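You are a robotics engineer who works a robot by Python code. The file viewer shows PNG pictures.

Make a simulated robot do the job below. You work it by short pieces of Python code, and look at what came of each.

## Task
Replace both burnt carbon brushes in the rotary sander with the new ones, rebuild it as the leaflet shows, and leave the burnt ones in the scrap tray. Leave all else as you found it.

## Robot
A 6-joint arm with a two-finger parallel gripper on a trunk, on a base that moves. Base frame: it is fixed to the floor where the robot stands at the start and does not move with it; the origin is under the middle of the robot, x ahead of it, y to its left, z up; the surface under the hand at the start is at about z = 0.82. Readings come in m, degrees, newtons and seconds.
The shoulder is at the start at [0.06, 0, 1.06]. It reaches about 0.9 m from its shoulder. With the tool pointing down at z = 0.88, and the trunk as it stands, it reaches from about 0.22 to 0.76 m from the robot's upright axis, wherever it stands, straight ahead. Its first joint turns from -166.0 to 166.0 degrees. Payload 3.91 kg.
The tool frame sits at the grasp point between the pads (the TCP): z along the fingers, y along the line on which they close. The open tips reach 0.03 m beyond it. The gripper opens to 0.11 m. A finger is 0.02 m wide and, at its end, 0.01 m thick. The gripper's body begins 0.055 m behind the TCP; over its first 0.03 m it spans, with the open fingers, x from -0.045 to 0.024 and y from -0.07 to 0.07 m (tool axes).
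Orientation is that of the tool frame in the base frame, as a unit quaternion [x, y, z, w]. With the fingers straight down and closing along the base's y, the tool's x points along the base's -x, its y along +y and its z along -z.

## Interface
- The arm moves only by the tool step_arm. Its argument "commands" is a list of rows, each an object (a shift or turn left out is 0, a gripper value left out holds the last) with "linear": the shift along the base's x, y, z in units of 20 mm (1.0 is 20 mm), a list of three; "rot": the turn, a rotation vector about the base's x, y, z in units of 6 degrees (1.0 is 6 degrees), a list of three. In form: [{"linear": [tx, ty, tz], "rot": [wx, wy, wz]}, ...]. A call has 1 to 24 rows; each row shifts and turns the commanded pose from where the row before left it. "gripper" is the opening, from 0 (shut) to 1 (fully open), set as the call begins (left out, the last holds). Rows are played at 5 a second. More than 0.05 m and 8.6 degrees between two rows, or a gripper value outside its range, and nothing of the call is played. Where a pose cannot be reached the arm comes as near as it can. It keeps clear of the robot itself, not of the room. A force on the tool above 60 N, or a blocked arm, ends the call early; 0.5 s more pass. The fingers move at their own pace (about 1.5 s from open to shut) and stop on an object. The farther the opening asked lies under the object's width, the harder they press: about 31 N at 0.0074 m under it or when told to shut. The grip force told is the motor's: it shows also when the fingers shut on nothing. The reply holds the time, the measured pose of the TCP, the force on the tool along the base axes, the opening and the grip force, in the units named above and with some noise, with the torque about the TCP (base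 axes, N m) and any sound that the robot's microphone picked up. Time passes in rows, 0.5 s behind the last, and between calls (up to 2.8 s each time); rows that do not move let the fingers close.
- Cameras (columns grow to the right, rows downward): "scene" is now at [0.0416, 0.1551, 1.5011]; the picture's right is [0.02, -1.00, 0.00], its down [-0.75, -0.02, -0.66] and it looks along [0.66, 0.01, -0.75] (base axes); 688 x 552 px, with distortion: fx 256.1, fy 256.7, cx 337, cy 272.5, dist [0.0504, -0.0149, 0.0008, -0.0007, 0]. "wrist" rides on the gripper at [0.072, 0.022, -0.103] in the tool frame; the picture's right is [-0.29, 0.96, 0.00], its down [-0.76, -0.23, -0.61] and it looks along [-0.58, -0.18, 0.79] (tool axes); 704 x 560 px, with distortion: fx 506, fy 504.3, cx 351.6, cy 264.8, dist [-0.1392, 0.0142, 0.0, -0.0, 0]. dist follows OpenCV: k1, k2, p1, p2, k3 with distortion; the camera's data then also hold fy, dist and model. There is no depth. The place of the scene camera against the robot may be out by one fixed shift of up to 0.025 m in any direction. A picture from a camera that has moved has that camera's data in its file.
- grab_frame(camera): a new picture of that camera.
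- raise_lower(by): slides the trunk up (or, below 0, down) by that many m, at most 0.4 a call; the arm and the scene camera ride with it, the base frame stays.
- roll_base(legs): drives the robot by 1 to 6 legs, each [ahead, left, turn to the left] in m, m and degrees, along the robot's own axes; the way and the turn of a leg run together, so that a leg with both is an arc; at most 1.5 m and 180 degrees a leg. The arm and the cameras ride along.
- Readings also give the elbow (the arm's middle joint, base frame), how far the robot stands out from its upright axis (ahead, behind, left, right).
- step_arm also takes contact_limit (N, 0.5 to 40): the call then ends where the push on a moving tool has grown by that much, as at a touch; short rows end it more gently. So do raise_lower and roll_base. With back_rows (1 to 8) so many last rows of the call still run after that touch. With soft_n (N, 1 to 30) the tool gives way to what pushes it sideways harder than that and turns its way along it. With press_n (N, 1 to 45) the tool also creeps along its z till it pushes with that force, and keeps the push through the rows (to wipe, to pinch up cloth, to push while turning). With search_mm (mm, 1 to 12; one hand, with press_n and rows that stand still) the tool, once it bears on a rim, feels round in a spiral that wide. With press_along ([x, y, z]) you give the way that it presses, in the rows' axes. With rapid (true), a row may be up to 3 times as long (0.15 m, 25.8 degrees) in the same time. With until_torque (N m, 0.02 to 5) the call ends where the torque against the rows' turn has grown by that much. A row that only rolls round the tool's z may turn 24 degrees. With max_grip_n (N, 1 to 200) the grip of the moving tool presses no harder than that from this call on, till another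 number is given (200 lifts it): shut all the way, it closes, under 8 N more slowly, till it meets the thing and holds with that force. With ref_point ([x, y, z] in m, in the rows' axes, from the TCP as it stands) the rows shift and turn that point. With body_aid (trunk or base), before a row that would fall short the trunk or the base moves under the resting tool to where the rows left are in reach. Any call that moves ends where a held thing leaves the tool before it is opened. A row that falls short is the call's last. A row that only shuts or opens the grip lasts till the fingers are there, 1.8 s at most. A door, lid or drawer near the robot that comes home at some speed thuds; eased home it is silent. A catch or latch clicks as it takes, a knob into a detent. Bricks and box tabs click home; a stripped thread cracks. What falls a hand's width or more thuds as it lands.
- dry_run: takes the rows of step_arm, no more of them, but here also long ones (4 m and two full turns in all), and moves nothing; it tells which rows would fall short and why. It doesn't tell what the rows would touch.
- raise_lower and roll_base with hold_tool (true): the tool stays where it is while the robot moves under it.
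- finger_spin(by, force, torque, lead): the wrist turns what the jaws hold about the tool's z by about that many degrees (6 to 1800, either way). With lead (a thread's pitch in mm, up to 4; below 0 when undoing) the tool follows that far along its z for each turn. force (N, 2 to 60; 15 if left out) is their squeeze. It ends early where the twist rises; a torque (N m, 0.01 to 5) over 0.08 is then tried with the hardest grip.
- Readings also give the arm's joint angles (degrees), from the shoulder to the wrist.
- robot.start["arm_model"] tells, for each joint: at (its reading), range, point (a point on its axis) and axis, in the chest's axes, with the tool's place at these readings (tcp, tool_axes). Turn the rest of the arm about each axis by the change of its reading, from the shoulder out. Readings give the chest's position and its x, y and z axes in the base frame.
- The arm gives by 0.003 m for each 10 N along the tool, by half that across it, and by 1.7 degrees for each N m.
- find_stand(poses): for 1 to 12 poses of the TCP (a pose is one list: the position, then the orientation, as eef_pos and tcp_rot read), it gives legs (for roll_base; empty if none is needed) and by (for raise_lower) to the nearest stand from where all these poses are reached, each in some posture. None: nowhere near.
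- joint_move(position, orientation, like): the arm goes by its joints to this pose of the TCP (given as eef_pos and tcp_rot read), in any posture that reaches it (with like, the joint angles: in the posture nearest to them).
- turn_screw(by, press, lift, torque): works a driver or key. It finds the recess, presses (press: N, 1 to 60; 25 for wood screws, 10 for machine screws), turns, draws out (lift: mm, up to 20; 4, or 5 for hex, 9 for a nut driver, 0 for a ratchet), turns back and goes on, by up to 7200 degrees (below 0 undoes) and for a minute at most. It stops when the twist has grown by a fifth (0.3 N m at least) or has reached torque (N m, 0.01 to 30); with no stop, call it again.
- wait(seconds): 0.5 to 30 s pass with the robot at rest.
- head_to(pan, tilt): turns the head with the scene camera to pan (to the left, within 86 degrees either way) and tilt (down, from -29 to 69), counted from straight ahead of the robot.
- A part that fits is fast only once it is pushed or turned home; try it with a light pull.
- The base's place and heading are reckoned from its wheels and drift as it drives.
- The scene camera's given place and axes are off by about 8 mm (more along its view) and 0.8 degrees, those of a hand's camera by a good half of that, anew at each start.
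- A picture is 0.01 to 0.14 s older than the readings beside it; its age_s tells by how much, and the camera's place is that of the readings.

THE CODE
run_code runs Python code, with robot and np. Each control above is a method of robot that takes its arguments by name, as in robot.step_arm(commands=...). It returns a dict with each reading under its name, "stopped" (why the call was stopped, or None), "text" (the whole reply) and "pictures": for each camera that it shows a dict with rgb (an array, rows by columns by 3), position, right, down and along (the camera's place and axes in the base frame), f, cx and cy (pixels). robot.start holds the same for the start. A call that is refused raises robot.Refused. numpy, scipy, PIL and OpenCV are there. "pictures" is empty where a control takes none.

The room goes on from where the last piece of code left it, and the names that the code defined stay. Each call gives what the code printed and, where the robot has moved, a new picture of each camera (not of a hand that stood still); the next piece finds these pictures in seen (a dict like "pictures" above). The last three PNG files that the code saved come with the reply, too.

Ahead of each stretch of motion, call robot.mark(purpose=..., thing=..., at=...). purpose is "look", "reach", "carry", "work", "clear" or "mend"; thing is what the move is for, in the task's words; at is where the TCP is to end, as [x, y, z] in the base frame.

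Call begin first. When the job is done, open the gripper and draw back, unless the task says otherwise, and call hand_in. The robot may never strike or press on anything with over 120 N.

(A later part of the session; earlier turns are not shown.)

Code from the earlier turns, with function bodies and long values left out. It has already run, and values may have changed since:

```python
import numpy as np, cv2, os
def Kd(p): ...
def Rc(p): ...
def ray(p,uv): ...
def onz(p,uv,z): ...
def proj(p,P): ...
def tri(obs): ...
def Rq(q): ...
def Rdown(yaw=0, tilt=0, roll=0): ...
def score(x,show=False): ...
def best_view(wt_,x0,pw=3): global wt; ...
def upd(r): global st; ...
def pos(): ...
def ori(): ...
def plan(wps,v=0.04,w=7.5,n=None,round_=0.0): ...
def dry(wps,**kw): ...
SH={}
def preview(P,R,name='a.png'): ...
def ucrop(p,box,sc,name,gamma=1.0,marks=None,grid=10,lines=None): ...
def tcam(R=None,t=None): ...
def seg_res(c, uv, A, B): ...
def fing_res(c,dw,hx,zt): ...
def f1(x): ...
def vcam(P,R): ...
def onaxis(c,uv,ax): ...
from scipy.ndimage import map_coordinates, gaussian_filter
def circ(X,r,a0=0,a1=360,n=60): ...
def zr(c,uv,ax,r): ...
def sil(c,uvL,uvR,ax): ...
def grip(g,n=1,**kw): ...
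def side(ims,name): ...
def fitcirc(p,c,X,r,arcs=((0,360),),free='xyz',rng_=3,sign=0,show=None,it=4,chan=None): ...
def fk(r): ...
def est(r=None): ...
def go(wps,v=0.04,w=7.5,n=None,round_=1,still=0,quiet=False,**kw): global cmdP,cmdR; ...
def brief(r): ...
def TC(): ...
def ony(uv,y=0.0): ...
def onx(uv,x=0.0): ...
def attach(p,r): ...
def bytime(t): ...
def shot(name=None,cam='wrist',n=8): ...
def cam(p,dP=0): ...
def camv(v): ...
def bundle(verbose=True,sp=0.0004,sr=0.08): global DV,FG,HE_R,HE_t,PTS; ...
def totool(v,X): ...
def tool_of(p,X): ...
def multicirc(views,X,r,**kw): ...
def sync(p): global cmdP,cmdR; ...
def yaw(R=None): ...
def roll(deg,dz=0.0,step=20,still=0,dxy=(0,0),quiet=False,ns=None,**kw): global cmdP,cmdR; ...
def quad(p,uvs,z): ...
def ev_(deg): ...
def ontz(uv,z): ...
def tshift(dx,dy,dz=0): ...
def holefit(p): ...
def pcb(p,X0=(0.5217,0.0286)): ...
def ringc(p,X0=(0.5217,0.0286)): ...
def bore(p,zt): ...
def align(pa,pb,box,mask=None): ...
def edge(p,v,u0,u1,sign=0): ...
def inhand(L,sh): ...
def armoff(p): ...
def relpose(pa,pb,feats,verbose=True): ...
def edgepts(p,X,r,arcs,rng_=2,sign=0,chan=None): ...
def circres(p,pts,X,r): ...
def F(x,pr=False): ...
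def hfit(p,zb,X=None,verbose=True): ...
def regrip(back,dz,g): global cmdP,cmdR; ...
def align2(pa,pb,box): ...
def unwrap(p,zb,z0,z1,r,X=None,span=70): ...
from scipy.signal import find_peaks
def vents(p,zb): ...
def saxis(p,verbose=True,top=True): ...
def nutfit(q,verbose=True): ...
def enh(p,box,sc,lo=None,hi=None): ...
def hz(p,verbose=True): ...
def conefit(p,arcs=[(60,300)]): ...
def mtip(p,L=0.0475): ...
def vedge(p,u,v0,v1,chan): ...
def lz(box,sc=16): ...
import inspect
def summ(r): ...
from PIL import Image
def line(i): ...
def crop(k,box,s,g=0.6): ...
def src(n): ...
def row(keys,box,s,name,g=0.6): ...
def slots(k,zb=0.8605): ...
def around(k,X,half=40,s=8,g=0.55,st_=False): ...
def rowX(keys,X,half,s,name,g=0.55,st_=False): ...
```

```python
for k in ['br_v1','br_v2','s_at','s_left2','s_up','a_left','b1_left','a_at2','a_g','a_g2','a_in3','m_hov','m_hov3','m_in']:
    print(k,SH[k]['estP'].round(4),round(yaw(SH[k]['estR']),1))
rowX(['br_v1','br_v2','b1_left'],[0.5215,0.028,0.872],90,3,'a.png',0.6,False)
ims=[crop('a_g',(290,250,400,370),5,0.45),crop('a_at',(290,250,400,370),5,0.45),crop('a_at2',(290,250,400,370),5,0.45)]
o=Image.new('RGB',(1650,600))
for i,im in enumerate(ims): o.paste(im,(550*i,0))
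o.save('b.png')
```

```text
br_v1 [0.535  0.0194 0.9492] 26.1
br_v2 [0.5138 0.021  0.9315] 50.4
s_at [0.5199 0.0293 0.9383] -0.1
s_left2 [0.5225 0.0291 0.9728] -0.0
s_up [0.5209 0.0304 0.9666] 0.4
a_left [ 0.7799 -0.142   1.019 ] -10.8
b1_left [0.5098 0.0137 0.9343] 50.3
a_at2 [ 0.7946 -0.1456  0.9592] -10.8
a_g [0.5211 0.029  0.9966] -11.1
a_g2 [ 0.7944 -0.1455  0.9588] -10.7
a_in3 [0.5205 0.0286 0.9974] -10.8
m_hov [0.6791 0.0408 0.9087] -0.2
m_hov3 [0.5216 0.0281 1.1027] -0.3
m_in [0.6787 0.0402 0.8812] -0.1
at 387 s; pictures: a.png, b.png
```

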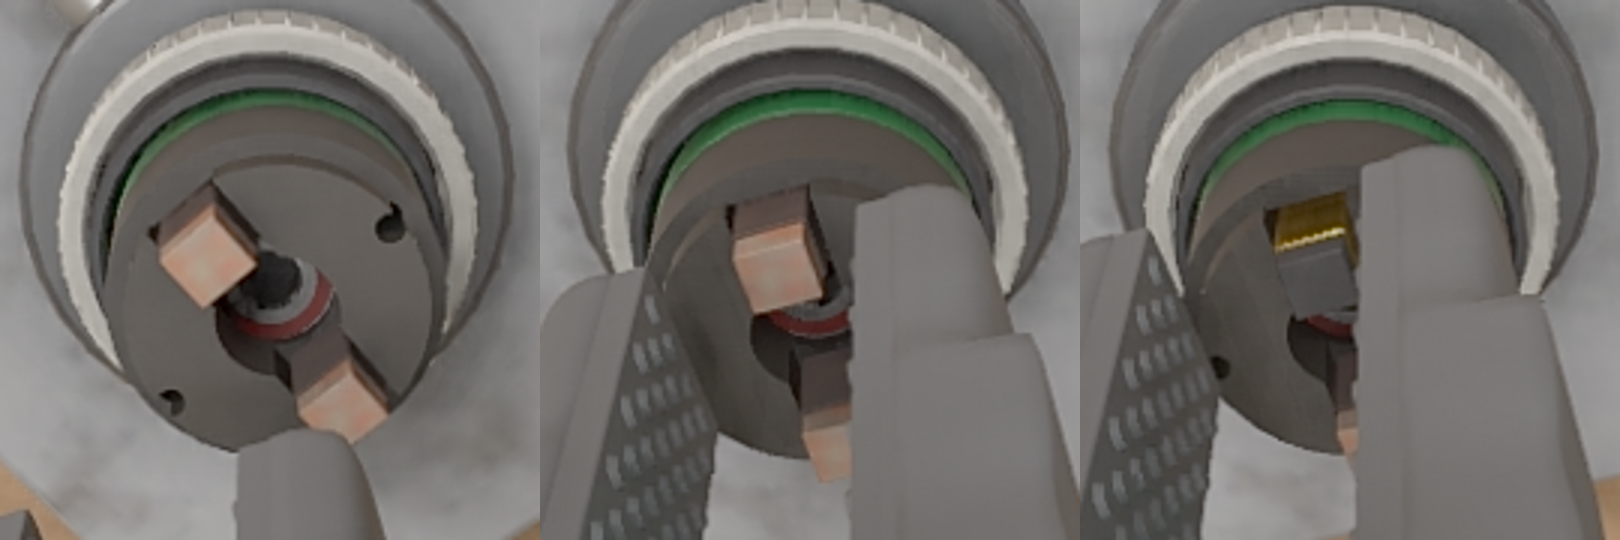

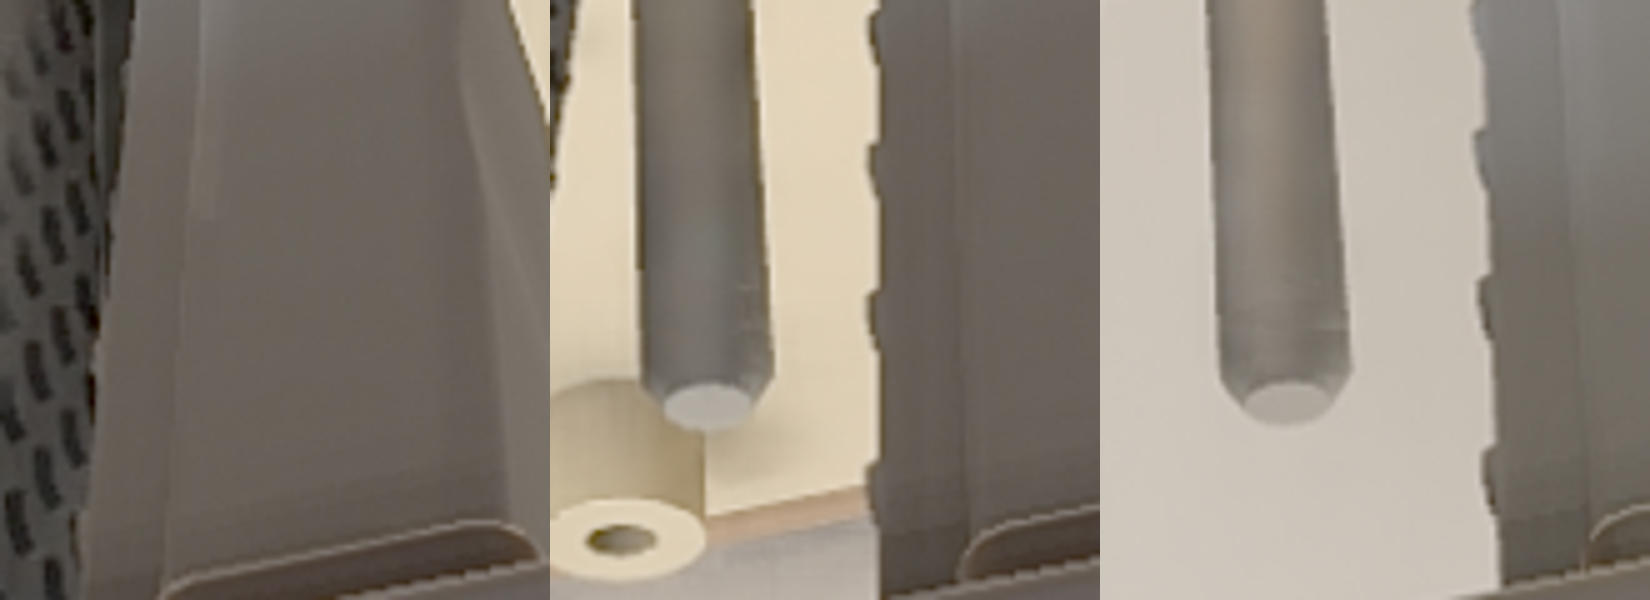

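```python
def shaftfit(k,z0=1.0057,show=False):
    p=SH[k]; c=cam(p); yw=yaw(p['estR'])
    # cone top rim
    best=None
    for dx in (-0.001,0,0.001):
      for dy in (-0.001,0,0.001):
        t=fitcirc(p,c,(0.5212+dx,0.0284+dy,z0),0.01162,[(60+yw,280+yw)],'xy',rng_=5)
        if best is None or t[1]<best[1]: best=t
    t=fitcirc(p,c,best[0][:3],0.01162,[(40+yw,300+yw)],'xy',rng_=2); C=t[0][:3]
    h=fitcirc(p,c,C,0.0044,[(90+yw,240+yw)],'xyr',rng_=2,sign=1)
    s=fitcirc(p,c,np.r_[C[:2],1.0153],0.002,[(0,360)],'xyr',rng_=3,sign=-1)
    d=s[0][:2]-C[:2]; v=C[:2]-c['position'][:2]; D=np.linalg.norm(v); v/=D; n=np.array([-v[1],v[0]])
    tan=D/(c['position'][2]-1.0153)
    print('%-9s yaw %6.1f cone %s res %.2f | hole off %s r %.2f | shaft top: along %.2f across %.2f r %.2f (tan %.2f)'%(k,yw,C[:2].round(4),t[1],((h[0][:2]-C[:2])*1e3).round(2),h[0][3]*1e3,d@v*1e3,d@n*1e3,s[0][3]*1e3,tan))
for k in ['cn_up','h_pre','nc_at','h_done','sp_hov2','sp_hov5']:
    shaftfit(k)
```

```text
cn_up     yaw   -0.2 cone [0.5197 0.0283] res 0.10 | hole off [ 0.1  -0.02] r 4.44 | shaft top: along 0.52 across 0.07 r 2.19 (tan 0.47)
h_pre     yaw   -0.1 cone [0.521  0.0278] res 0.20 | hole off [ 0.07 -0.05] r 4.45 | shaft top: along 0.44 across 0.02 r 2.09 (tan 0.70)
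nc_at     yaw   -0.8 cone [0.5205 0.0279] res 0.20 | hole off [-0.    0.01] r 4.40 | shaft top: along 0.32 across 0.10 r 1.98 (tan 0.90)
h_done    yaw  -44.5 cone [0.5222 0.0299] res 0.20 | hole off [-0.06  0.04] r 4.36 | shaft top: along 0.56 across 0.06 r 1.91 (tan 0.57)
sp_hov2   yaw   -0.3 cone [0.522  0.0284] res 0.10 | hole off [0.02 0.02] r 4.38 | shaft top: along 0.78 across -0.18 r 2.13 (tan 0.47)
sp_hov5   yaw   -0.3 cone [0.5218 0.0282] res 0.10 | hole off [ 0.06 -0.  ] r 4.42 | shaft top: along 0.98 across 0.43 r 2.16 (tan 0.47)
at 387 s; pictures: none, as the robot has not moved
```

```python
print([k for k in SH if k.startswith('a_') or k.startswith('h_')])
row(['a_pre','a_at','a_rel2'],(210,0,450,380),2,'a.png',0.6)
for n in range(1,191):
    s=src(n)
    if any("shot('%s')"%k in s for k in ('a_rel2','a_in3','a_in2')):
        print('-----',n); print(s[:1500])
```

```text
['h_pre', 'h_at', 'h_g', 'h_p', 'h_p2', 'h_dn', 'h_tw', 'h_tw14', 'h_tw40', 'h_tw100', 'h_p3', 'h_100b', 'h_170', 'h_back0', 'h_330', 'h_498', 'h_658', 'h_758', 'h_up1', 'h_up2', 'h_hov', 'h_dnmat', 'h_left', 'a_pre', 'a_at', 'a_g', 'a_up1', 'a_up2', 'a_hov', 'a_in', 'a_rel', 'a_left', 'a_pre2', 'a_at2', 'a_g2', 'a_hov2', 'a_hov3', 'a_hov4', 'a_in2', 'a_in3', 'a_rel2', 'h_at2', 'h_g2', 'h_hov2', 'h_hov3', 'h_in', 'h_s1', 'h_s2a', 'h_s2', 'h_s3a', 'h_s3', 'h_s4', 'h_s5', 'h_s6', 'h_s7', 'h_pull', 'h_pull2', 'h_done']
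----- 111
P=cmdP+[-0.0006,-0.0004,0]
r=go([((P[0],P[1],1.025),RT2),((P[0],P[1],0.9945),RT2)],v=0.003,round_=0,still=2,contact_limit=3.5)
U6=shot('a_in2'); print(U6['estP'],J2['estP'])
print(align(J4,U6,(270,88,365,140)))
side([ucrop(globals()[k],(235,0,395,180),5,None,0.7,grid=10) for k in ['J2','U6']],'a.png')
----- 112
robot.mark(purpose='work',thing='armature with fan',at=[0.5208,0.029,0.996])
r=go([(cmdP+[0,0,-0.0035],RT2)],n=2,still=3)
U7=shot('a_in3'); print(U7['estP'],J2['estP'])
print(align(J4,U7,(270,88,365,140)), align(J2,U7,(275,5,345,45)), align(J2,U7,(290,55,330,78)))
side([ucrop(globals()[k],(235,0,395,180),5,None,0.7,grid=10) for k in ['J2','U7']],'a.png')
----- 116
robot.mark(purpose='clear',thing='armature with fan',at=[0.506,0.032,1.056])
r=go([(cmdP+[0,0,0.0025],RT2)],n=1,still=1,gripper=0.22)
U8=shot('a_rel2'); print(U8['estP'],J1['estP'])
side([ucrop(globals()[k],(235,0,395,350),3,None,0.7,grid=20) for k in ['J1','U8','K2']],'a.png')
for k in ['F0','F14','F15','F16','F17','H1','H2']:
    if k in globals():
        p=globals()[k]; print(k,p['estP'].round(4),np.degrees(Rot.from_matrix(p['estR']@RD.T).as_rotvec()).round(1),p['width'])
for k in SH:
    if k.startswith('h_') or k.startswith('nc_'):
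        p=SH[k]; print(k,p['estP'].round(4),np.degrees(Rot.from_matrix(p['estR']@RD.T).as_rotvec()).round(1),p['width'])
at 387 s; pictures: a.png
```

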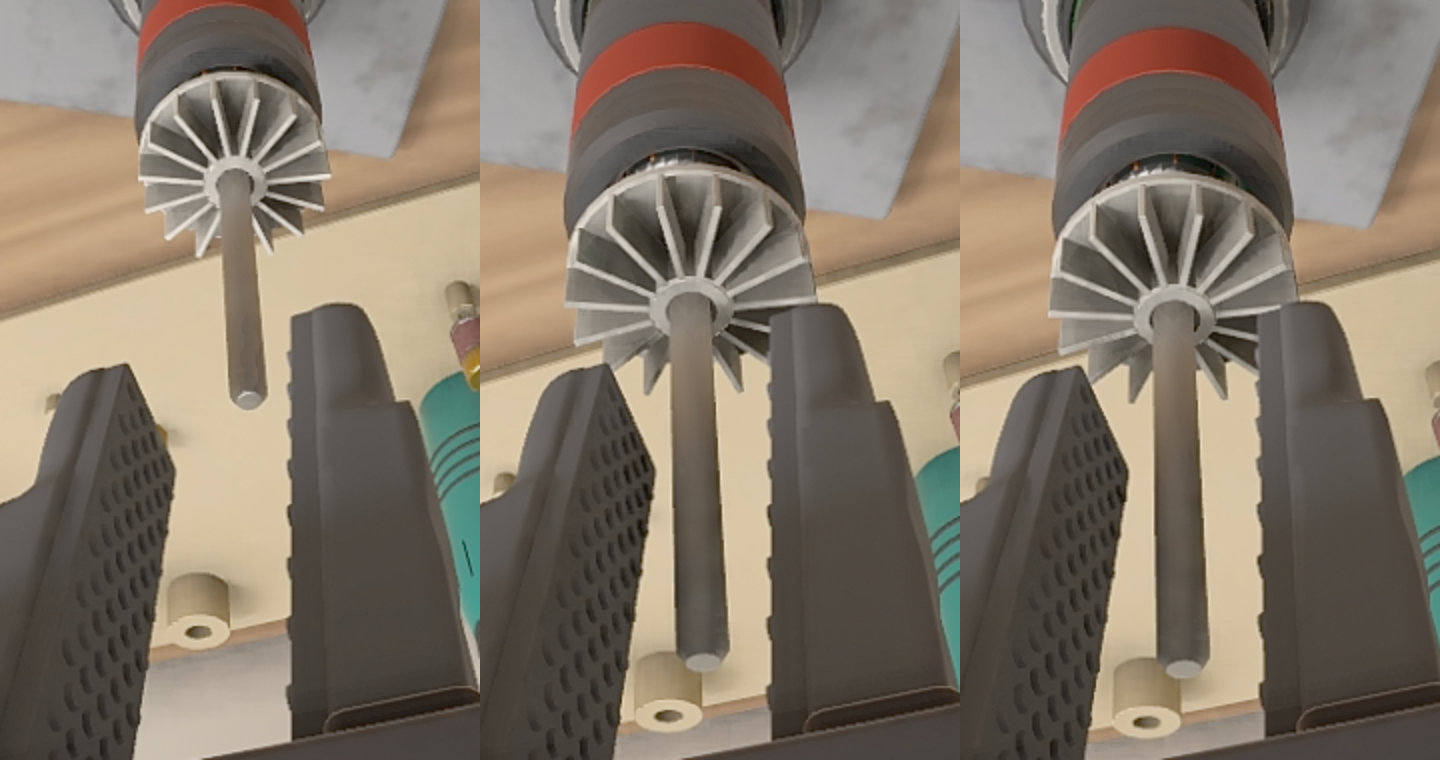

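```python
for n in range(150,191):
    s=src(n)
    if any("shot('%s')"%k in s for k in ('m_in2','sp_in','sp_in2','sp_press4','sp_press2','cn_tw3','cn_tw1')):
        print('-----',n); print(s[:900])
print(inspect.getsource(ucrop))
ucrop(SH['pre1'],(270,95,380,255),9,'a.png',0.5,grid=10)
ucrop(SH['g1'],(280,115,380,290),9,'b.png',0.5,grid=10)
print(SH['pre1']['estP'])
```

```text
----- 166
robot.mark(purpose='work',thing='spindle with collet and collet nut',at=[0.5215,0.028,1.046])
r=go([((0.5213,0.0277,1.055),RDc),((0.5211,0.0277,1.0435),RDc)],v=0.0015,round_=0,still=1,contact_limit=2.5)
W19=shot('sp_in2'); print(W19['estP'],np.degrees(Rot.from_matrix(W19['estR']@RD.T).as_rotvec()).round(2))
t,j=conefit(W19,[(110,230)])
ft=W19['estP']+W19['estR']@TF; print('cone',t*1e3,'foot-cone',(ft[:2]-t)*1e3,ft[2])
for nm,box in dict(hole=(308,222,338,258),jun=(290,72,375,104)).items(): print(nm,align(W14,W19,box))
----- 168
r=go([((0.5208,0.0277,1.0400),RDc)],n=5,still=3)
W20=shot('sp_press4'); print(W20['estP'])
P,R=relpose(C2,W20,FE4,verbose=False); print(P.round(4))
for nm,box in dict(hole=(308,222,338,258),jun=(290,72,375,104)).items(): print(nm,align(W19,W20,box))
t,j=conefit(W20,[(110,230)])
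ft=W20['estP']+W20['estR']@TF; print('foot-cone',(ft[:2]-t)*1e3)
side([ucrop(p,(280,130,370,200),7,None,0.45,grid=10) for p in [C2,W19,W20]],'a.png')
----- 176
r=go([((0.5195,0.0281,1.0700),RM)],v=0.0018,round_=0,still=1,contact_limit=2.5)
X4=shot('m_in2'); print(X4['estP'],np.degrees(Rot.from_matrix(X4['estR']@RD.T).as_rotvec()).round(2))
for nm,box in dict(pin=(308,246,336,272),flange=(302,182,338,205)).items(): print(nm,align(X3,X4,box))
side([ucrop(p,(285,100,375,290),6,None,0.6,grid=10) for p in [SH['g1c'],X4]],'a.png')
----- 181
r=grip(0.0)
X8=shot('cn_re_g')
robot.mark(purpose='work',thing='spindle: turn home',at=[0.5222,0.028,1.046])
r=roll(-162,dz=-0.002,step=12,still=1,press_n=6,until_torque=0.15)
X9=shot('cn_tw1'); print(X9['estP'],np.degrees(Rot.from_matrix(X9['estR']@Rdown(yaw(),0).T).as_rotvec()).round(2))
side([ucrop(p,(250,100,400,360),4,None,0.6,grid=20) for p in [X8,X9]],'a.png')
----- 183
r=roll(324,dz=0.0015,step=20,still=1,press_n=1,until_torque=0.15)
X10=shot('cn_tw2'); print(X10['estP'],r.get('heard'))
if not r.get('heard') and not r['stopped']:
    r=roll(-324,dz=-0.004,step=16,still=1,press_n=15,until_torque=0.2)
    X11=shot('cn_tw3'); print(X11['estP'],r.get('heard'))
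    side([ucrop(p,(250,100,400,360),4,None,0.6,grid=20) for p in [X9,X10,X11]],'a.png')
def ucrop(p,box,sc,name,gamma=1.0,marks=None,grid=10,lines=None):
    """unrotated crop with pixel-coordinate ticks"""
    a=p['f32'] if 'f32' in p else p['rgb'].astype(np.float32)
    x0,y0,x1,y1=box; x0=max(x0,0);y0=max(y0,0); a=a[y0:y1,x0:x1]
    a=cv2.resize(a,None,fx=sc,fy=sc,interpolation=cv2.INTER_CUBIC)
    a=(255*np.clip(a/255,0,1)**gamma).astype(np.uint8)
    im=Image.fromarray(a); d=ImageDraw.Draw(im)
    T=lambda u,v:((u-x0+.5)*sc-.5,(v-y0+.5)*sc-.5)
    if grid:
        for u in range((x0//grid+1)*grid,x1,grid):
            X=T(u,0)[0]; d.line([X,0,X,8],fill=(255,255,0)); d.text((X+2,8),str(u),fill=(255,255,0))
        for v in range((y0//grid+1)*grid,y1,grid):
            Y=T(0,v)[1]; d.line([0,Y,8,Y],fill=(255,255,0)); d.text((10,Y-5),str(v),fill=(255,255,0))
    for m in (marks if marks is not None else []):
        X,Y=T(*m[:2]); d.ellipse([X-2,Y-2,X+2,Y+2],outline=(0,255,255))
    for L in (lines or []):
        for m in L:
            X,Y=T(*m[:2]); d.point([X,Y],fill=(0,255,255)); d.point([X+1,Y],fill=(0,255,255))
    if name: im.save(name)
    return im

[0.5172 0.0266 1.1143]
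at 387 s; pictures: a.png, b.png
```

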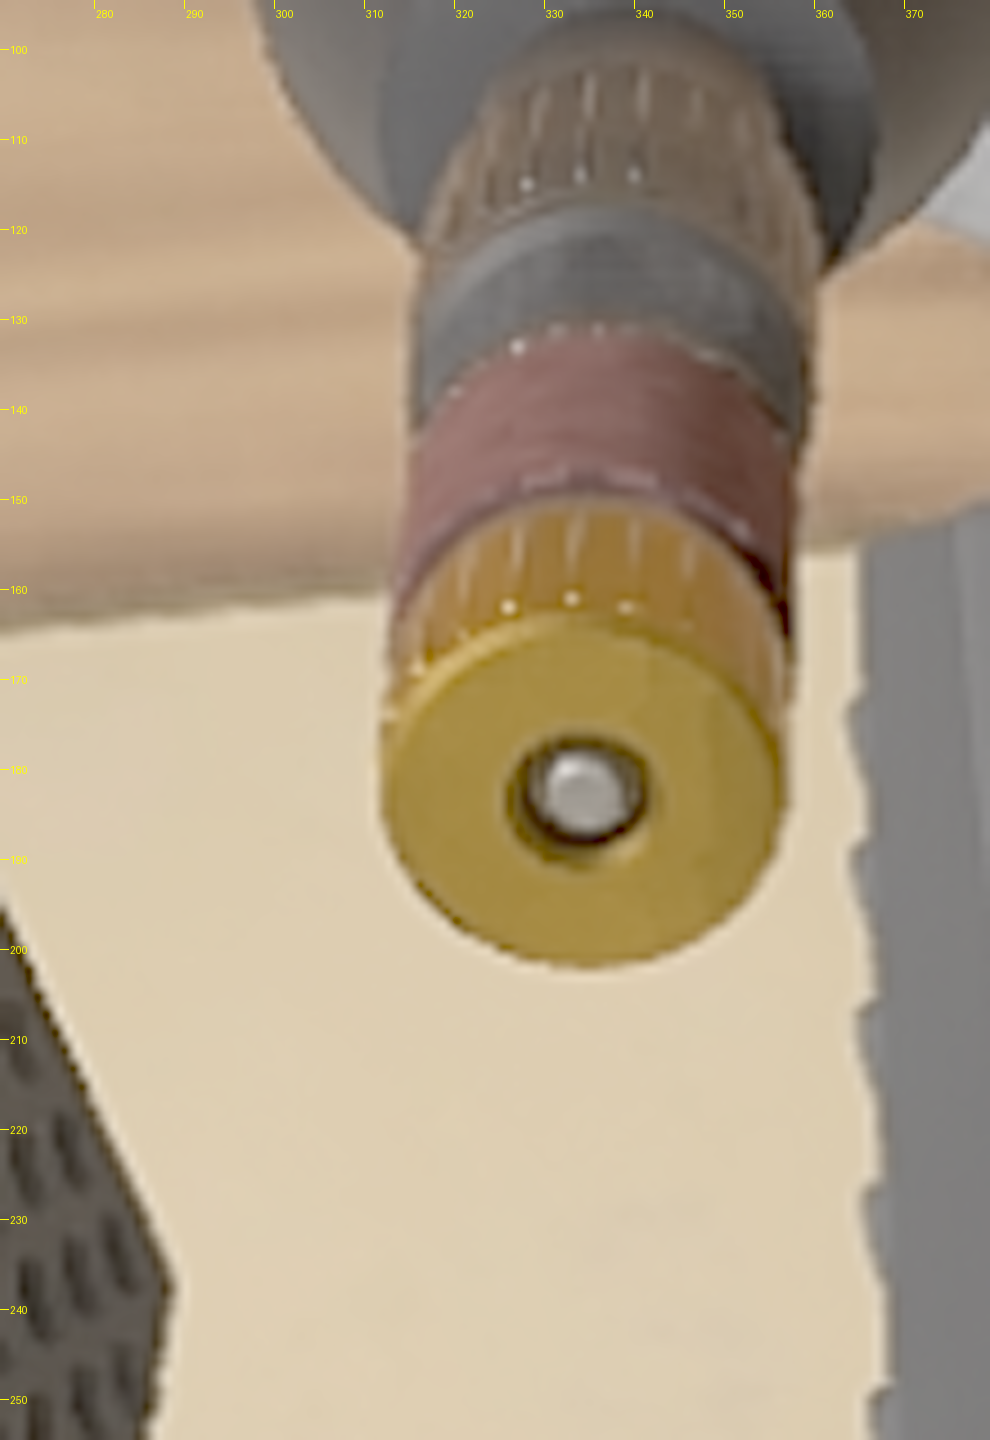

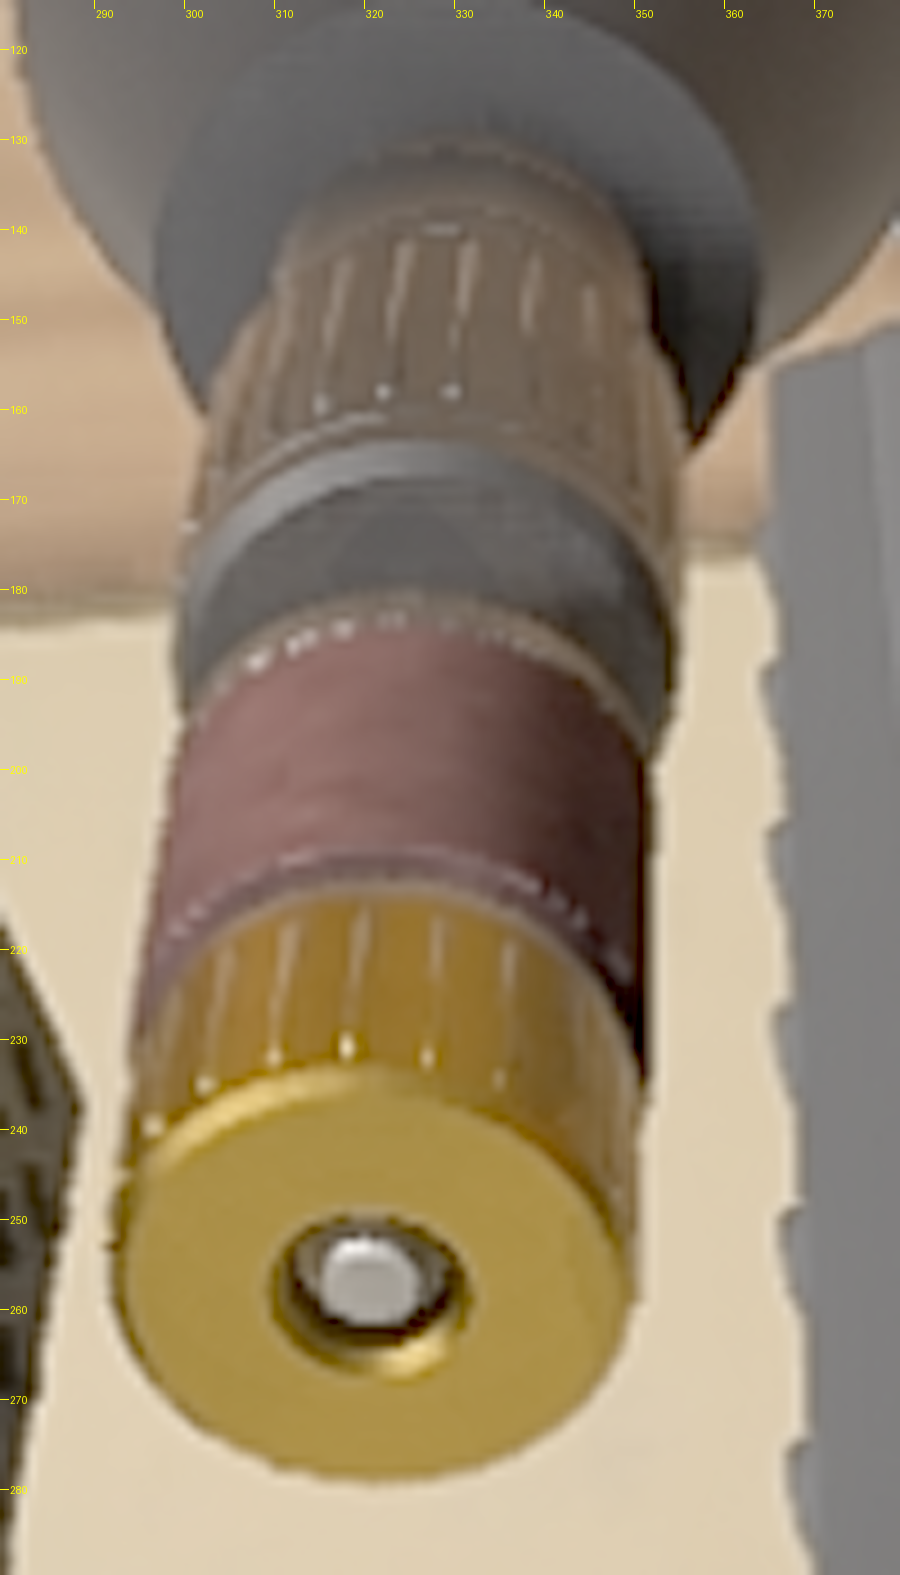

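```python
for k in ['a_pre','a_at','a_g','a_in3','a_rel2','h_hov2','h_hov3','h_up2','s_pre','s_at','s_left2','a_hov2','a_up2']:
    print(k,SH[k]['estP'].round(4),round(yaw(SH[k]['estR']),1))
row(['h_up2','h_hov2','h_hov3'],(220,0,440,200),2,'a.png',0.6)
row(['a_at','a_g','a_in3','a_rel2'],(290,115,345,200),7,'b.png',0.8)
```

```text
a_pre [0.507  0.0312 1.0501] -11.1
a_at [0.522  0.0285 0.9963] -11.1
a_g [0.5211 0.029  0.9966] -11.1
a_in3 [0.5205 0.0286 0.9974] -10.8
a_rel2 [0.5202 0.0286 0.9965] -10.8
h_hov2 [0.5216 0.0294 1.1471] 100.1
h_hov3 [0.5227 0.028  1.0666] 100.0
h_up2 [0.5219 0.0295 1.1468] 99.8
s_pre [0.5224 0.0278 0.9719] -0.1
s_at [0.5199 0.0293 0.9383] -0.1
s_left2 [0.5225 0.0291 0.9728] -0.0
a_hov2 [0.5192 0.0273 1.1003] -10.9
a_up2 [0.5216 0.0295 1.1034] -11.1
at 387 s; pictures: a.png, b.png
```

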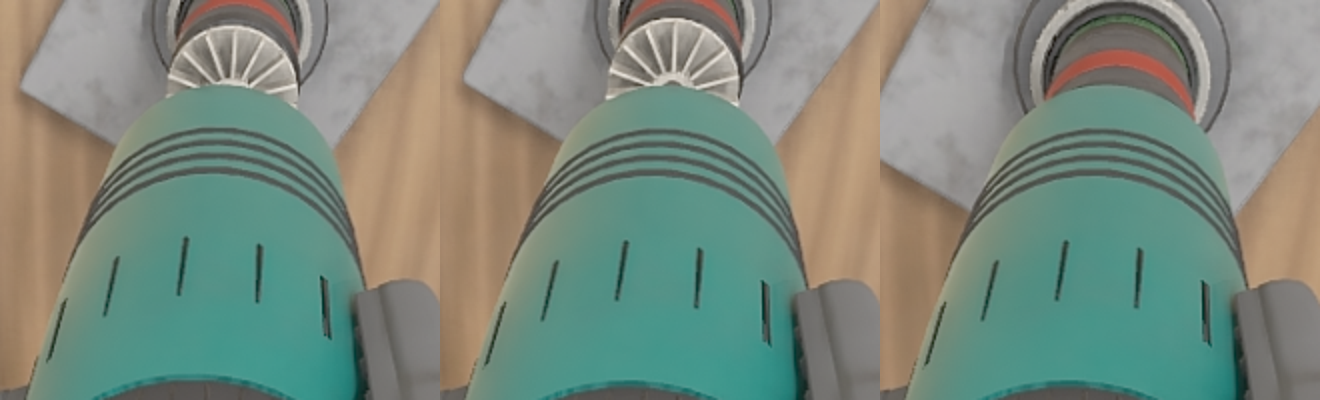

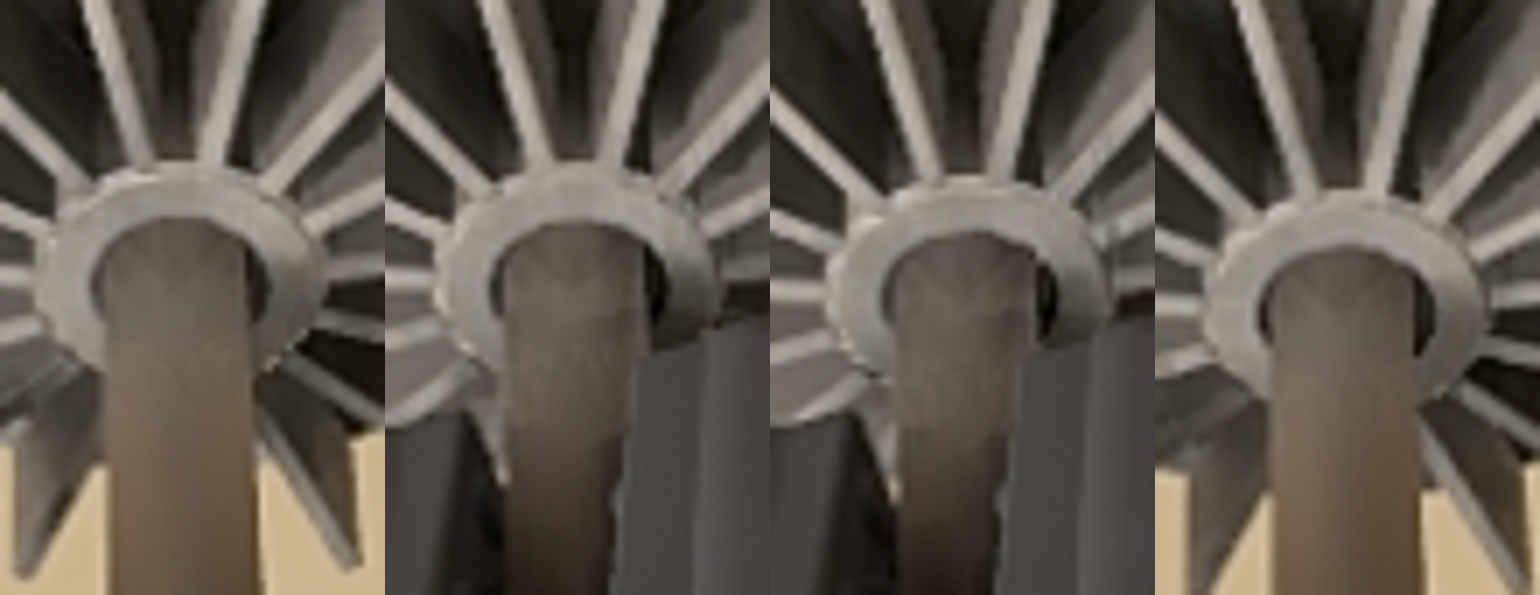

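```python
def across(p,z,r,X=(0.5212,0.0285),w=6):
    c=cam(p); X=np.array(X); v=X-c['position'][:2]; D=np.linalg.norm(v); v/=D; n=np.array([-v[1],v[0]])
    out=[]
    for s in (1,-1):
        Pt=np.r_[X+s*r*n*np.sqrt(1-(r/D)**2)-v*r*r/D,z]; uv=proj(c,Pt).reshape(-1)[:2]
        if uv[1]<2: return None
        u=edge(p,uv[1],uv[0]-w,uv[0]+w); o,d=ray(c,(u,uv[1])); h=d[:2]/np.linalg.norm(d[:2]); e=X-o[:2]
        out.append(-(h[0]*e[1]-h[1]*e[0]))
    return round((out[0]+out[1])/2*1e3,2),round(abs(out[0]-out[1])/2*1e3,2)
for k in ['a_pre','a_at','a_rel2']:
    p=SH[k]; print(k)
    for z,r_ in [(1.011,.003),(1.005,.003),(0.995,.003),(0.985,.003),(0.975,.003),(0.935,.019),(0.93,.019),(0.92,.019),(0.91,.019),(0.90,.019)]:
        print('   ',z,across(p,z,r_))
```

```text
a_pre
    1.011 (np.float64(0.65), np.float64(2.94))
    1.005 (np.float64(0.69), np.float64(2.87))
    0.995 (np.float64(0.64), np.float64(2.92))
    0.985 (np.float64(0.67), np.float64(2.98))
    0.975 (np.float64(0.02), np.float64(4.61))
    0.935 (np.float64(0.36), np.float64(19.28))
    0.93 (np.float64(0.43), np.float64(19.26))
    0.92 (np.float64(0.42), np.float64(19.38))
    0.91 (np.float64(0.32), np.float64(19.37))
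    0.9 (np.float64(0.29), np.float64(19.51))
a_at
    1.011 (np.float64(0.25), np.float64(2.92))
    1.005 (np.float64(0.26), np.float64(2.94))
    0.995 (np.float64(0.25), np.float64(2.94))
    0.985 (np.float64(0.23), np.float64(2.9))
    0.975 (np.float64(0.18), np.float64(2.95))
    0.935 (np.float64(-0.12), np.float64(19.12))
    0.93 (np.float64(-0.08), np.float64(19.11))
    0.92 (np.float64(-0.15), np.float64(19.21))
    0.91 (np.float64(-0.15), np.float64(19.29))
    0.9 (np.float64(-0.19), np.float64(19.23))
a_rel2
    1.011 (np.float64(-0.27), np.float64(2.98))
    1.005 (np.float64(-0.32), np.float64(2.93))
    0.995 (np.float64(-0.35), np.float64(3.01))
    0.985 (np.float64(-0.41), np.float64(2.92))
    0.975 (np.float64(-0.41), np.float64(2.99))
    0.935 (np.float64(-0.12), np.float64(19.37))
    0.93 (np.float64(-0.08), np.float64(19.43))
    0.92 (np.float64(-0.18), np.float64(19.54))
    0.91 (np.float64(-0.18), np.float64(19.56))
    0.9 (np.float64(-0.19), np.float64(19.51))
at 387 s; pictures: none, as the robot has not moved
```

```python
row(['s_pre','s_left2'],(220,0,440,230),4,'a.png',0.6)
A,B=SH['s_pre'],SH['s_left2']
for nm,box in dict(screw=(222,50,256,80),ringL=(255,60,275,120),ringR=(385,60,410,120),ringT=(300,38,360,62),red=(290,85,370,125),top=(290,140,370,200)).items(): print(nm,align(A,B,box))
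```

```text
screw (array([0.77, 0.4 ]), np.float64(1.0))
ringL (array([0.42, 0.17]), np.float64(0.97))
ringR (array([-0.3 ,  0.57]), np.float64(0.97))
ringT (array([-0.12,  0.71]), np.float64(0.99))
red (array([ 0.71, -0.89]), np.float64(0.94))
top (array([ 0.5 , -0.93]), np.float64(0.98))
at 387 s; pictures: a.png
```

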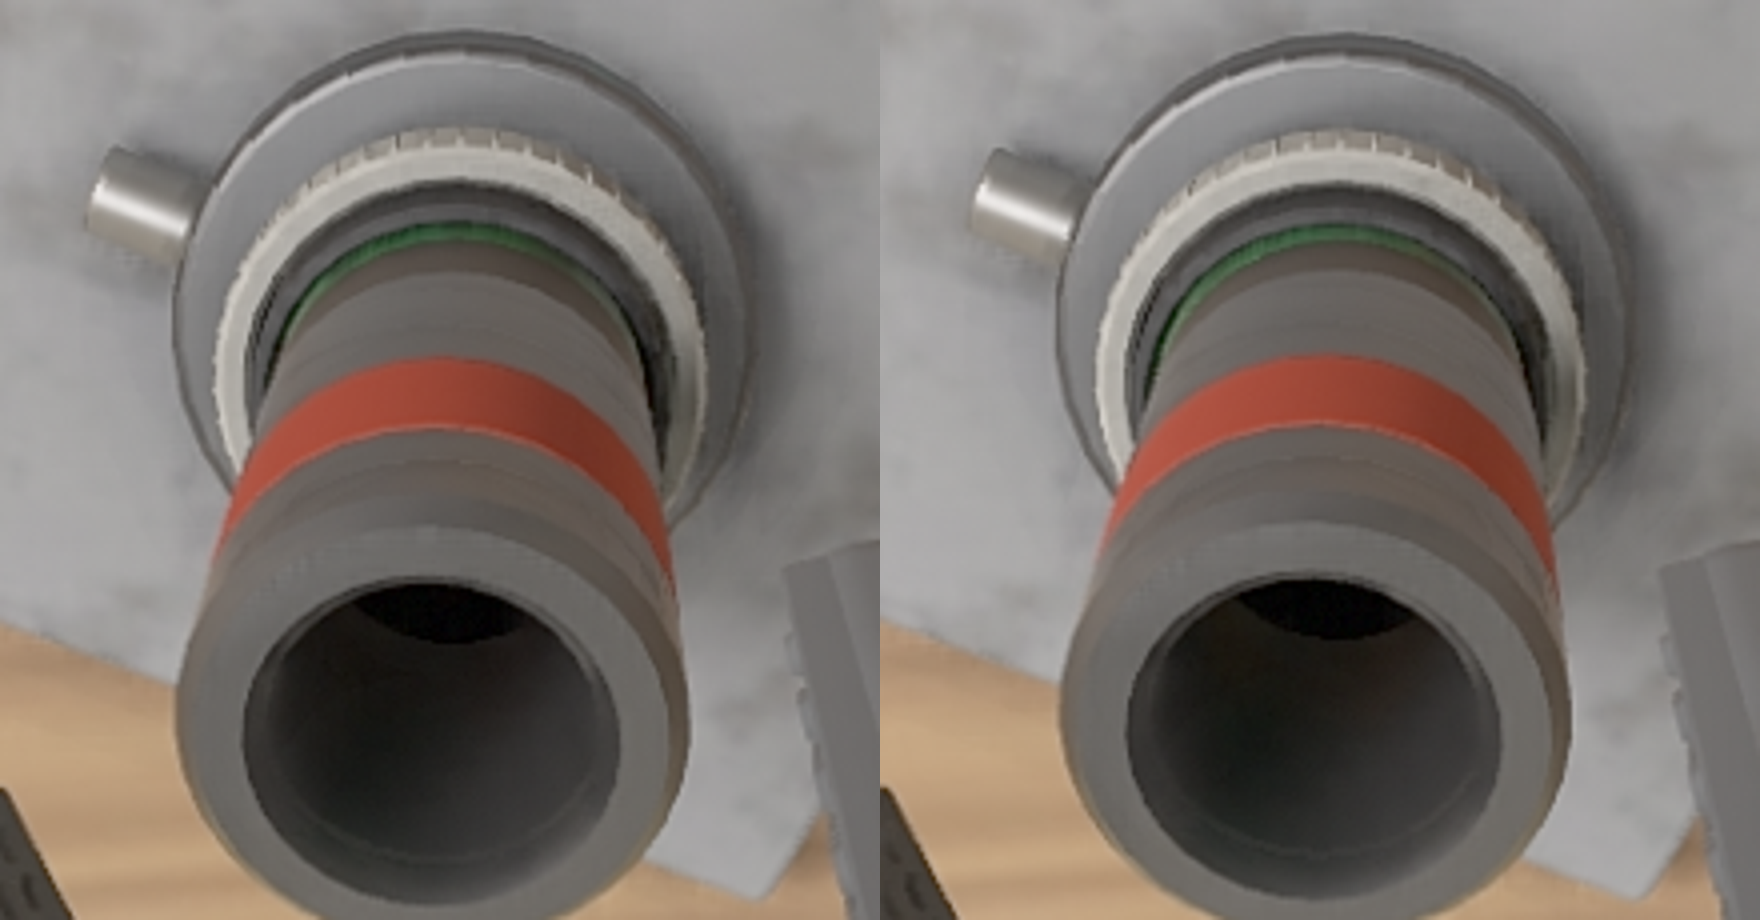

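```python
def zshift(pa,pb,X,box):
    d,q=align(pa,pb,box); c=cam(pa); X=np.array(X,float)
    J=(proj(c,X+[0,0,0.001])-proj(c,X)).reshape(-1)[:2]
    return d,q,J.round(2),round(float(d@J/(J@J)),2)
A=SH['g1c']
ax=np.array([0.5204,0.0278]); v=np.array([-0.956,0.293])
F={'vent':((*(ax+v*0.0232),0.946),(325,22,352,48)),'junction':((*(ax+v*0.0203),0.9688),(310,52,365,70)),'cone rim':((*(ax+v*0.0116),1.0057),(312,110,352,126)),
   'foot':((*(ax+v*0.007),1.0064),(318,128,342,137)),'knurl':((*(ax+v*0.0085),1.027),(312,140,340,162)),'cnut top':((*(ax+v*0.0075),1.0365),(306,162,338,176)),
   'flange':((*(ax+v*0.0076),1.045),(304,180,336,194)),'sleeve top':((*(ax+v*0.0076),1.059),(300,208,334,224)),'pin':((*ax,1.069),(308,247,332,272))}
for kb in ['g1','g1p','g1p2']:
    print(kb)
    for nm,(X,box) in F.items(): print('  ',nm,zshift(A,SH[kb],X,box))
```

```text
g1
   vent (array([-1.54, -0.72]), np.float64(0.98), array([-0.07,  0.56]), -0.91)
   junction (array([-1.53, -0.67]), np.float64(0.98), array([-0.09,  0.71]), -0.67)
   cone rim (array([-1.81, -1.02]), np.float64(0.97), array([-0.12,  1.11]), -0.74)
   foot (array([-1.53, -1.28]), np.float64(0.89), array([-0.11,  1.17]), -0.96)
   knurl (array([-0.72, -1.42]), np.float64(0.92), array([-0.14,  1.43]), -0.93)
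   cnut top (array([-0.56, -1.6 ]), np.float64(0.96), array([-0.16,  1.61]), -0.95)
   flange (array([-0.61, -1.56]), np.float64(0.95), array([-0.17,  1.77]), -0.84)
   sleeve top (array([-0.39, -2.  ]), np.float64(0.59), array([-0.2 ,  2.11]), -0.92)
   pin (array([-0.71, -1.98]), np.float64(0.89), array([-0.21,  2.49]), -0.77)
g1p
   vent (array([-0.47, -2.59]), np.float64(0.98), array([-0.07,  0.56]), -4.45)
   junction (array([-0.35, -3.47]), np.float64(0.97), array([-0.09,  0.71]), -4.77)
   cone rim (array([-0.39, -5.55]), np.float64(0.97), array([-0.12,  1.11]), -4.89)
   foot (array([ 3.59, -8.95]), np.float64(0.67), array([-0.11,  1.17]), -7.87)
   knurl (array([ 4.63, -5.28]), np.float64(0.78), array([-0.14,  1.43]), -3.97)
   cnut top (array([ 0.42, -5.16]), np.float64(0.95), array([-0.16,  1.61]), -3.21)
   flange (array([ 1.47, -5.69]), np.float64(0.83), array([-0.17,  1.77]), -3.26)
   sleeve top (array([ 0.5 , -6.86]), np.float64(0.43), array([-0.2 ,  2.11]), -3.24)
   pin (array([ 0.71, -8.33]), np.float64(0.96), array([-0.21,  2.49]), -3.35)
g1p2
   vent (array([ 1.35, -4.78]), np.float64(0.97), array([-0.07,  0.56]), -8.73)
   junction (array([ 1.69, -6.48]), np.float64(0.96), array([-0.09,  0.71]), -9.31)
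   cone rim (array([  1.94, -10.14]), np.float64(0.97), array([-0.12,  1.11]), -9.19)
   foot (array([  4.56, -12.54]), np.float64(0.84), array([-0.11,  1.17]), -10.99)
   knurl (array([  7.97, -13.52]), np.float64(0.7), array([-0.14,  1.43]), -9.89)
   cnut top (array([ 0.54, 11.84]), np.float64(0.74), array([-0.16,  1.61]), 7.26)
   flange (array([ 2.48, -6.14]), np.float64(0.85), array([-0.17,  1.77]), -3.56)
   sleeve top (array([ 0.5 , -6.78]), np.float64(0.43), array([-0.2 ,  2.11]), -3.2)
   pin (array([ 0.65, -8.27]), np.float64(0.95), array([-0.21,  2.49]), -3.32)
at 387 s; pictures: none, as the robot has not moved
```

```python
rowX(['g1','cn_free_m162','top_hov'],[0.5215,0.028,1.030],80,3,'a.png',0.55)
def stackfit(k):
    p=SH[k]; c=cam(p); yw=yaw(p['estR'])
    best=None
    for dx in (-0.001,0,0.001):
      for dy in (-0.001,0,0.001):
        t=fitcirc(p,c,(0.5212+dx,0.0284+dy,1.0057),0.01162,[(100+yw,240+yw)],'xy',rng_=4)
        if best is None or t[1]<best[1]: best=t
    C=fitcirc(p,c,best[0][:3],0.01162,[(85+yw,250+yw)],'xy',rng_=2)[0][:2]
    J=fitcirc(p,c,np.r_[C,0.9688],0.0203,[(95+yw,235+yw)],'xy',chan=[-1,1,0],rng_=5)[0][:2]
    v=C-c['position'][:2]; D=np.linalg.norm(v); v/=D; n=np.array([-v[1],v[0]])
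    s='%-13s yaw %6.1f cone %s | jun %s'%(k,yw,(C*1e3).round(2),np.round([(J-C)@v*1e3,(J-C)@n*1e3],2))
    for nm,z,r_,arc in [('foot',1.0064,0.007,(125,205)),('cnut',1.0365,0.0073,(100,230)),('brass',1.0692,0.0071,(0,360))]:
        try:
            f=fitcirc(p,c,np.r_[C,z],r_,[(arc[0]+yw,arc[1]+yw)],'xy' if nm!='brass' else 'xy',rng_=3 if nm!='foot' else 2)
            d=f[0][:2]-C; s+=' | %s al %.2f ac %.2f (tan %.2f, res %.1f)'%(nm,d@v*1e3,d@n*1e3,D/(c['position'][2]-z),f[1])
        except Exception as e: s+=' | %s ?'%nm
    print(s)
for k in ['pre1','g1','cn_pre','sp_rel2','sp_rel3','m_hov3','m_hov4','cn_re','cn_free_m162','top_hov','top_unl']: stackfit(k)
```

```text
pre1          yaw   -0.2 cone [520.82  27.34] | jun [ 0.12 -0.22] | foot al 0.39 ac 0.15 (tan 0.38, res 0.1) | cnut al -0.29 ac 0.08 (tan 0.45, res 0.2) | brass al -0.01 ac 0.19 (tan 0.55, res 0.1)
g1            yaw   -0.2 cone [520.65  27.67] | jun [ 0.05 -0.14] | foot al 1.28 ac -0.63 (tan 0.47, res 0.2) | cnut al -0.26 ac 0.15 (tan 0.57, res 0.2) | brass al 0.09 ac 0.23 (tan 0.76, res 0.1)
cn_pre        yaw   -0.1 cone [519.87  27.95] | jun [ 0.19 -0.17] | foot al 0.28 ac 1.30 (tan 0.46, res 0.1) | cnut al -0.42 ac 0.74 (tan 0.56, res 0.2) | brass al -0.19 ac 0.29 (tan 0.75, res 0.6)
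sp_rel2       yaw   -0.3 cone [521.56  28.48] | jun [ 0.14 -0.14] | foot al -0.39 ac -0.59 (tan 0.46, res 0.5) | cnut al 0.03 ac 0.32 (tan 0.57, res 0.2) | brass al -0.05 ac -0.34 (tan 0.76, res 0.6)
sp_rel3       yaw   -0.2 cone [521.2   28.35] | jun [ 0.17 -0.11] | foot al 0.81 ac 0.52 (tan 0.48, res 0.1) | cnut al -0.03 ac 0.44 (tan 0.60, res 0.2) | brass al 0.38 ac 0.24 (tan 0.81, res 0.5)
m_hov3        yaw   -0.3 cone [521.29  28.06] | jun [ 0.13 -0.14] | foot al -0.01 ac 0.30 (tan 0.39, res 0.1) | cnut al -0.90 ac 0.33 (tan 0.46, res 0.1) | brass al 1.42 ac 0.82 (tan 0.58, res 0.5)
m_hov4        yaw   -0.3 cone [521.71  28.43] | jun [ 0.16 -0.2 ] | foot al 0.16 ac 0.19 (tan 0.45, res 0.1) | cnut al -0.93 ac 0.33 (tan 0.54, res 0.1) | brass al -0.10 ac -0.19 (tan 0.70, res 0.4)
cn_re         yaw    0.2 cone [521.55  28.91] | jun [ 0.16 -0.13] | foot al 0.17 ac 0.35 (tan 0.54, res 0.4) | cnut al -0.88 ac 0.14 (tan 0.69, res 0.2) | brass al -0.54 ac -0.29 (tan 1.00, res 0.5)
cn_free_m162  yaw -161.9 cone [523.44  27.67] | jun [-0.06 -0.1 ] | foot al 0.42 ac 0.24 (tan 0.55, res 0.1) | cnut al -0.62 ac 0.37 (tan 0.71, res 0.2) | brass al 0.45 ac 0.31 (tan 1.03, res 0.4)
top_hov       yaw -134.8 cone [522.96  28.  ] | jun [-0.02  0.06] | foot al 0.24 ac 0.25 (tan 0.37, res 0.2) | cnut al -0.21 ac 0.16 (tan 0.44, res 0.1) | brass al -0.11 ac -0.05 (tan 0.55, res 0.4)
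top_unl       yaw -135.3 cone [522.85  28.27] | jun [-0.11  0.04] | foot al 0.25 ac 0.43 (tan 0.38, res 0.1) | cnut al -0.36 ac 0.54 (tan 0.45, res 0.2) | brass al -0.41 ac 0.43 (tan 0.57, res 0.6)
at 387 s; pictures: a.png
```

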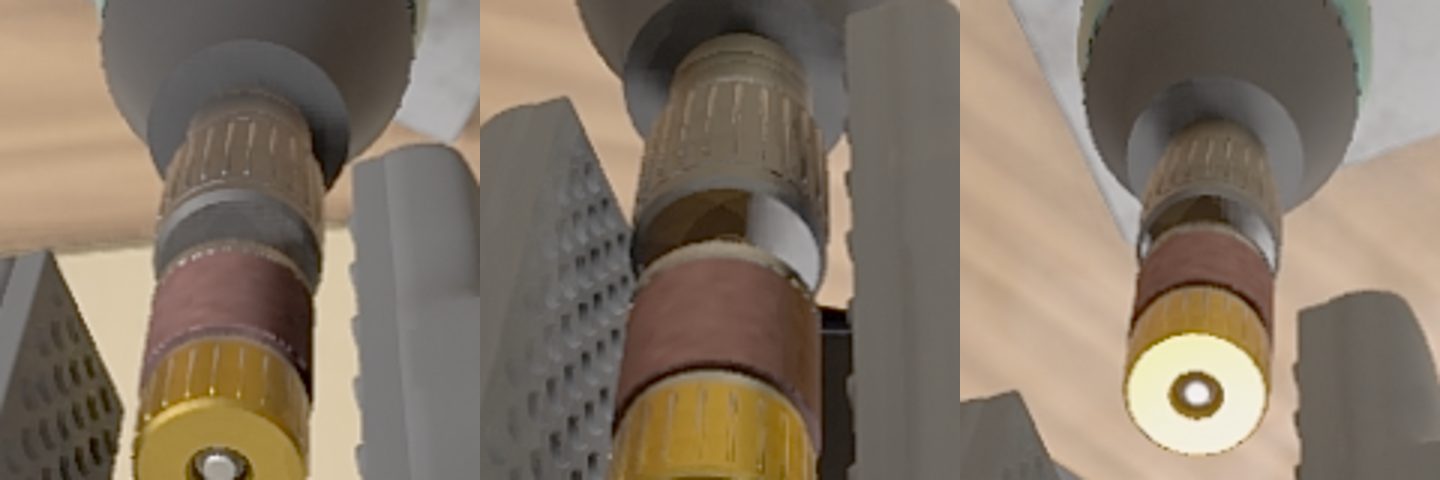

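```python
robot.mark(purpose='reach',thing='collet nut: light pull to check the spindle',at=[0.522,0.028,1.040])
r=roll(12,dz=0.004,step=12,still=2,gripper=0.25)
Y1=shot('v_a')
r=roll(180,step=22,still=2)
Y2=shot('v_b')
for k in ['pre1','g1','v_a','v_b']: stackfit(k)
rowX(['pre1','v_a','v_b'],[0.5215,0.028,1.040],70,4,'a.png',0.55)
```

```text
t=387.7 F=[1.1, -0.1, -0.9] T=[-0.02, -0.02, -0.04] w=0.0279 g=0.1 chest=1.0598 {'mean force': [0.32, -0.12, 0.01]} 
   cmd [0.5216 0.0271 1.1058] est-cmd [0.9 0.5 0.4] yaw -123.3 J7 126.9
t=390.0 F=[0.2, 0.3, 0.2] T=[0.01, 0.0, -0.05] w=0.0279 g=0.0 chest=1.0598 {'mean force': [0.12, -0.16, -0.01]} 
   cmd [0.5216 0.0271 1.1058] est-cmd [ 0.2  0.6 -1.1] yaw 57.1 J7 -53.1
pre1          yaw   -0.2 cone [520.82  27.34] | jun [ 0.12 -0.22] | foot al 0.39 ac 0.15 (tan 0.38, res 0.1) | cnut al -0.29 ac 0.08 (tan 0.45, res 0.2) | brass al -0.01 ac 0.19 (tan 0.55, res 0.1)
g1            yaw   -0.2 cone [520.65  27.67] | jun [ 0.05 -0.14] | foot al 1.28 ac -0.63 (tan 0.47, res 0.2) | cnut al -0.26 ac 0.15 (tan 0.57, res 0.2) | brass al 0.09 ac 0.23 (tan 0.76, res 0.1)
v_a           yaw -123.3 cone [522.98  28.81] | jun [-0.06  0.18] | foot al 0.10 ac 0.78 (tan 0.37, res 0.1) | cnut al -0.51 ac 0.49 (tan 0.44, res 0.3) | brass al -0.39 ac 0.37 (tan 0.55, res 0.5)
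v_b           yaw   57.0 cone [521.03  27.61] | jun [ 0.04 -0.07] | foot al 0.25 ac -0.37 (tan 0.37, res 0.1) | cnut al -1.31 ac -1.25 (tan 0.44, res 0.3) | brass al -0.24 ac -0.60 (tan 0.55, res 0.1)
at 390 s; pictures: scene, wrist, a.png
```

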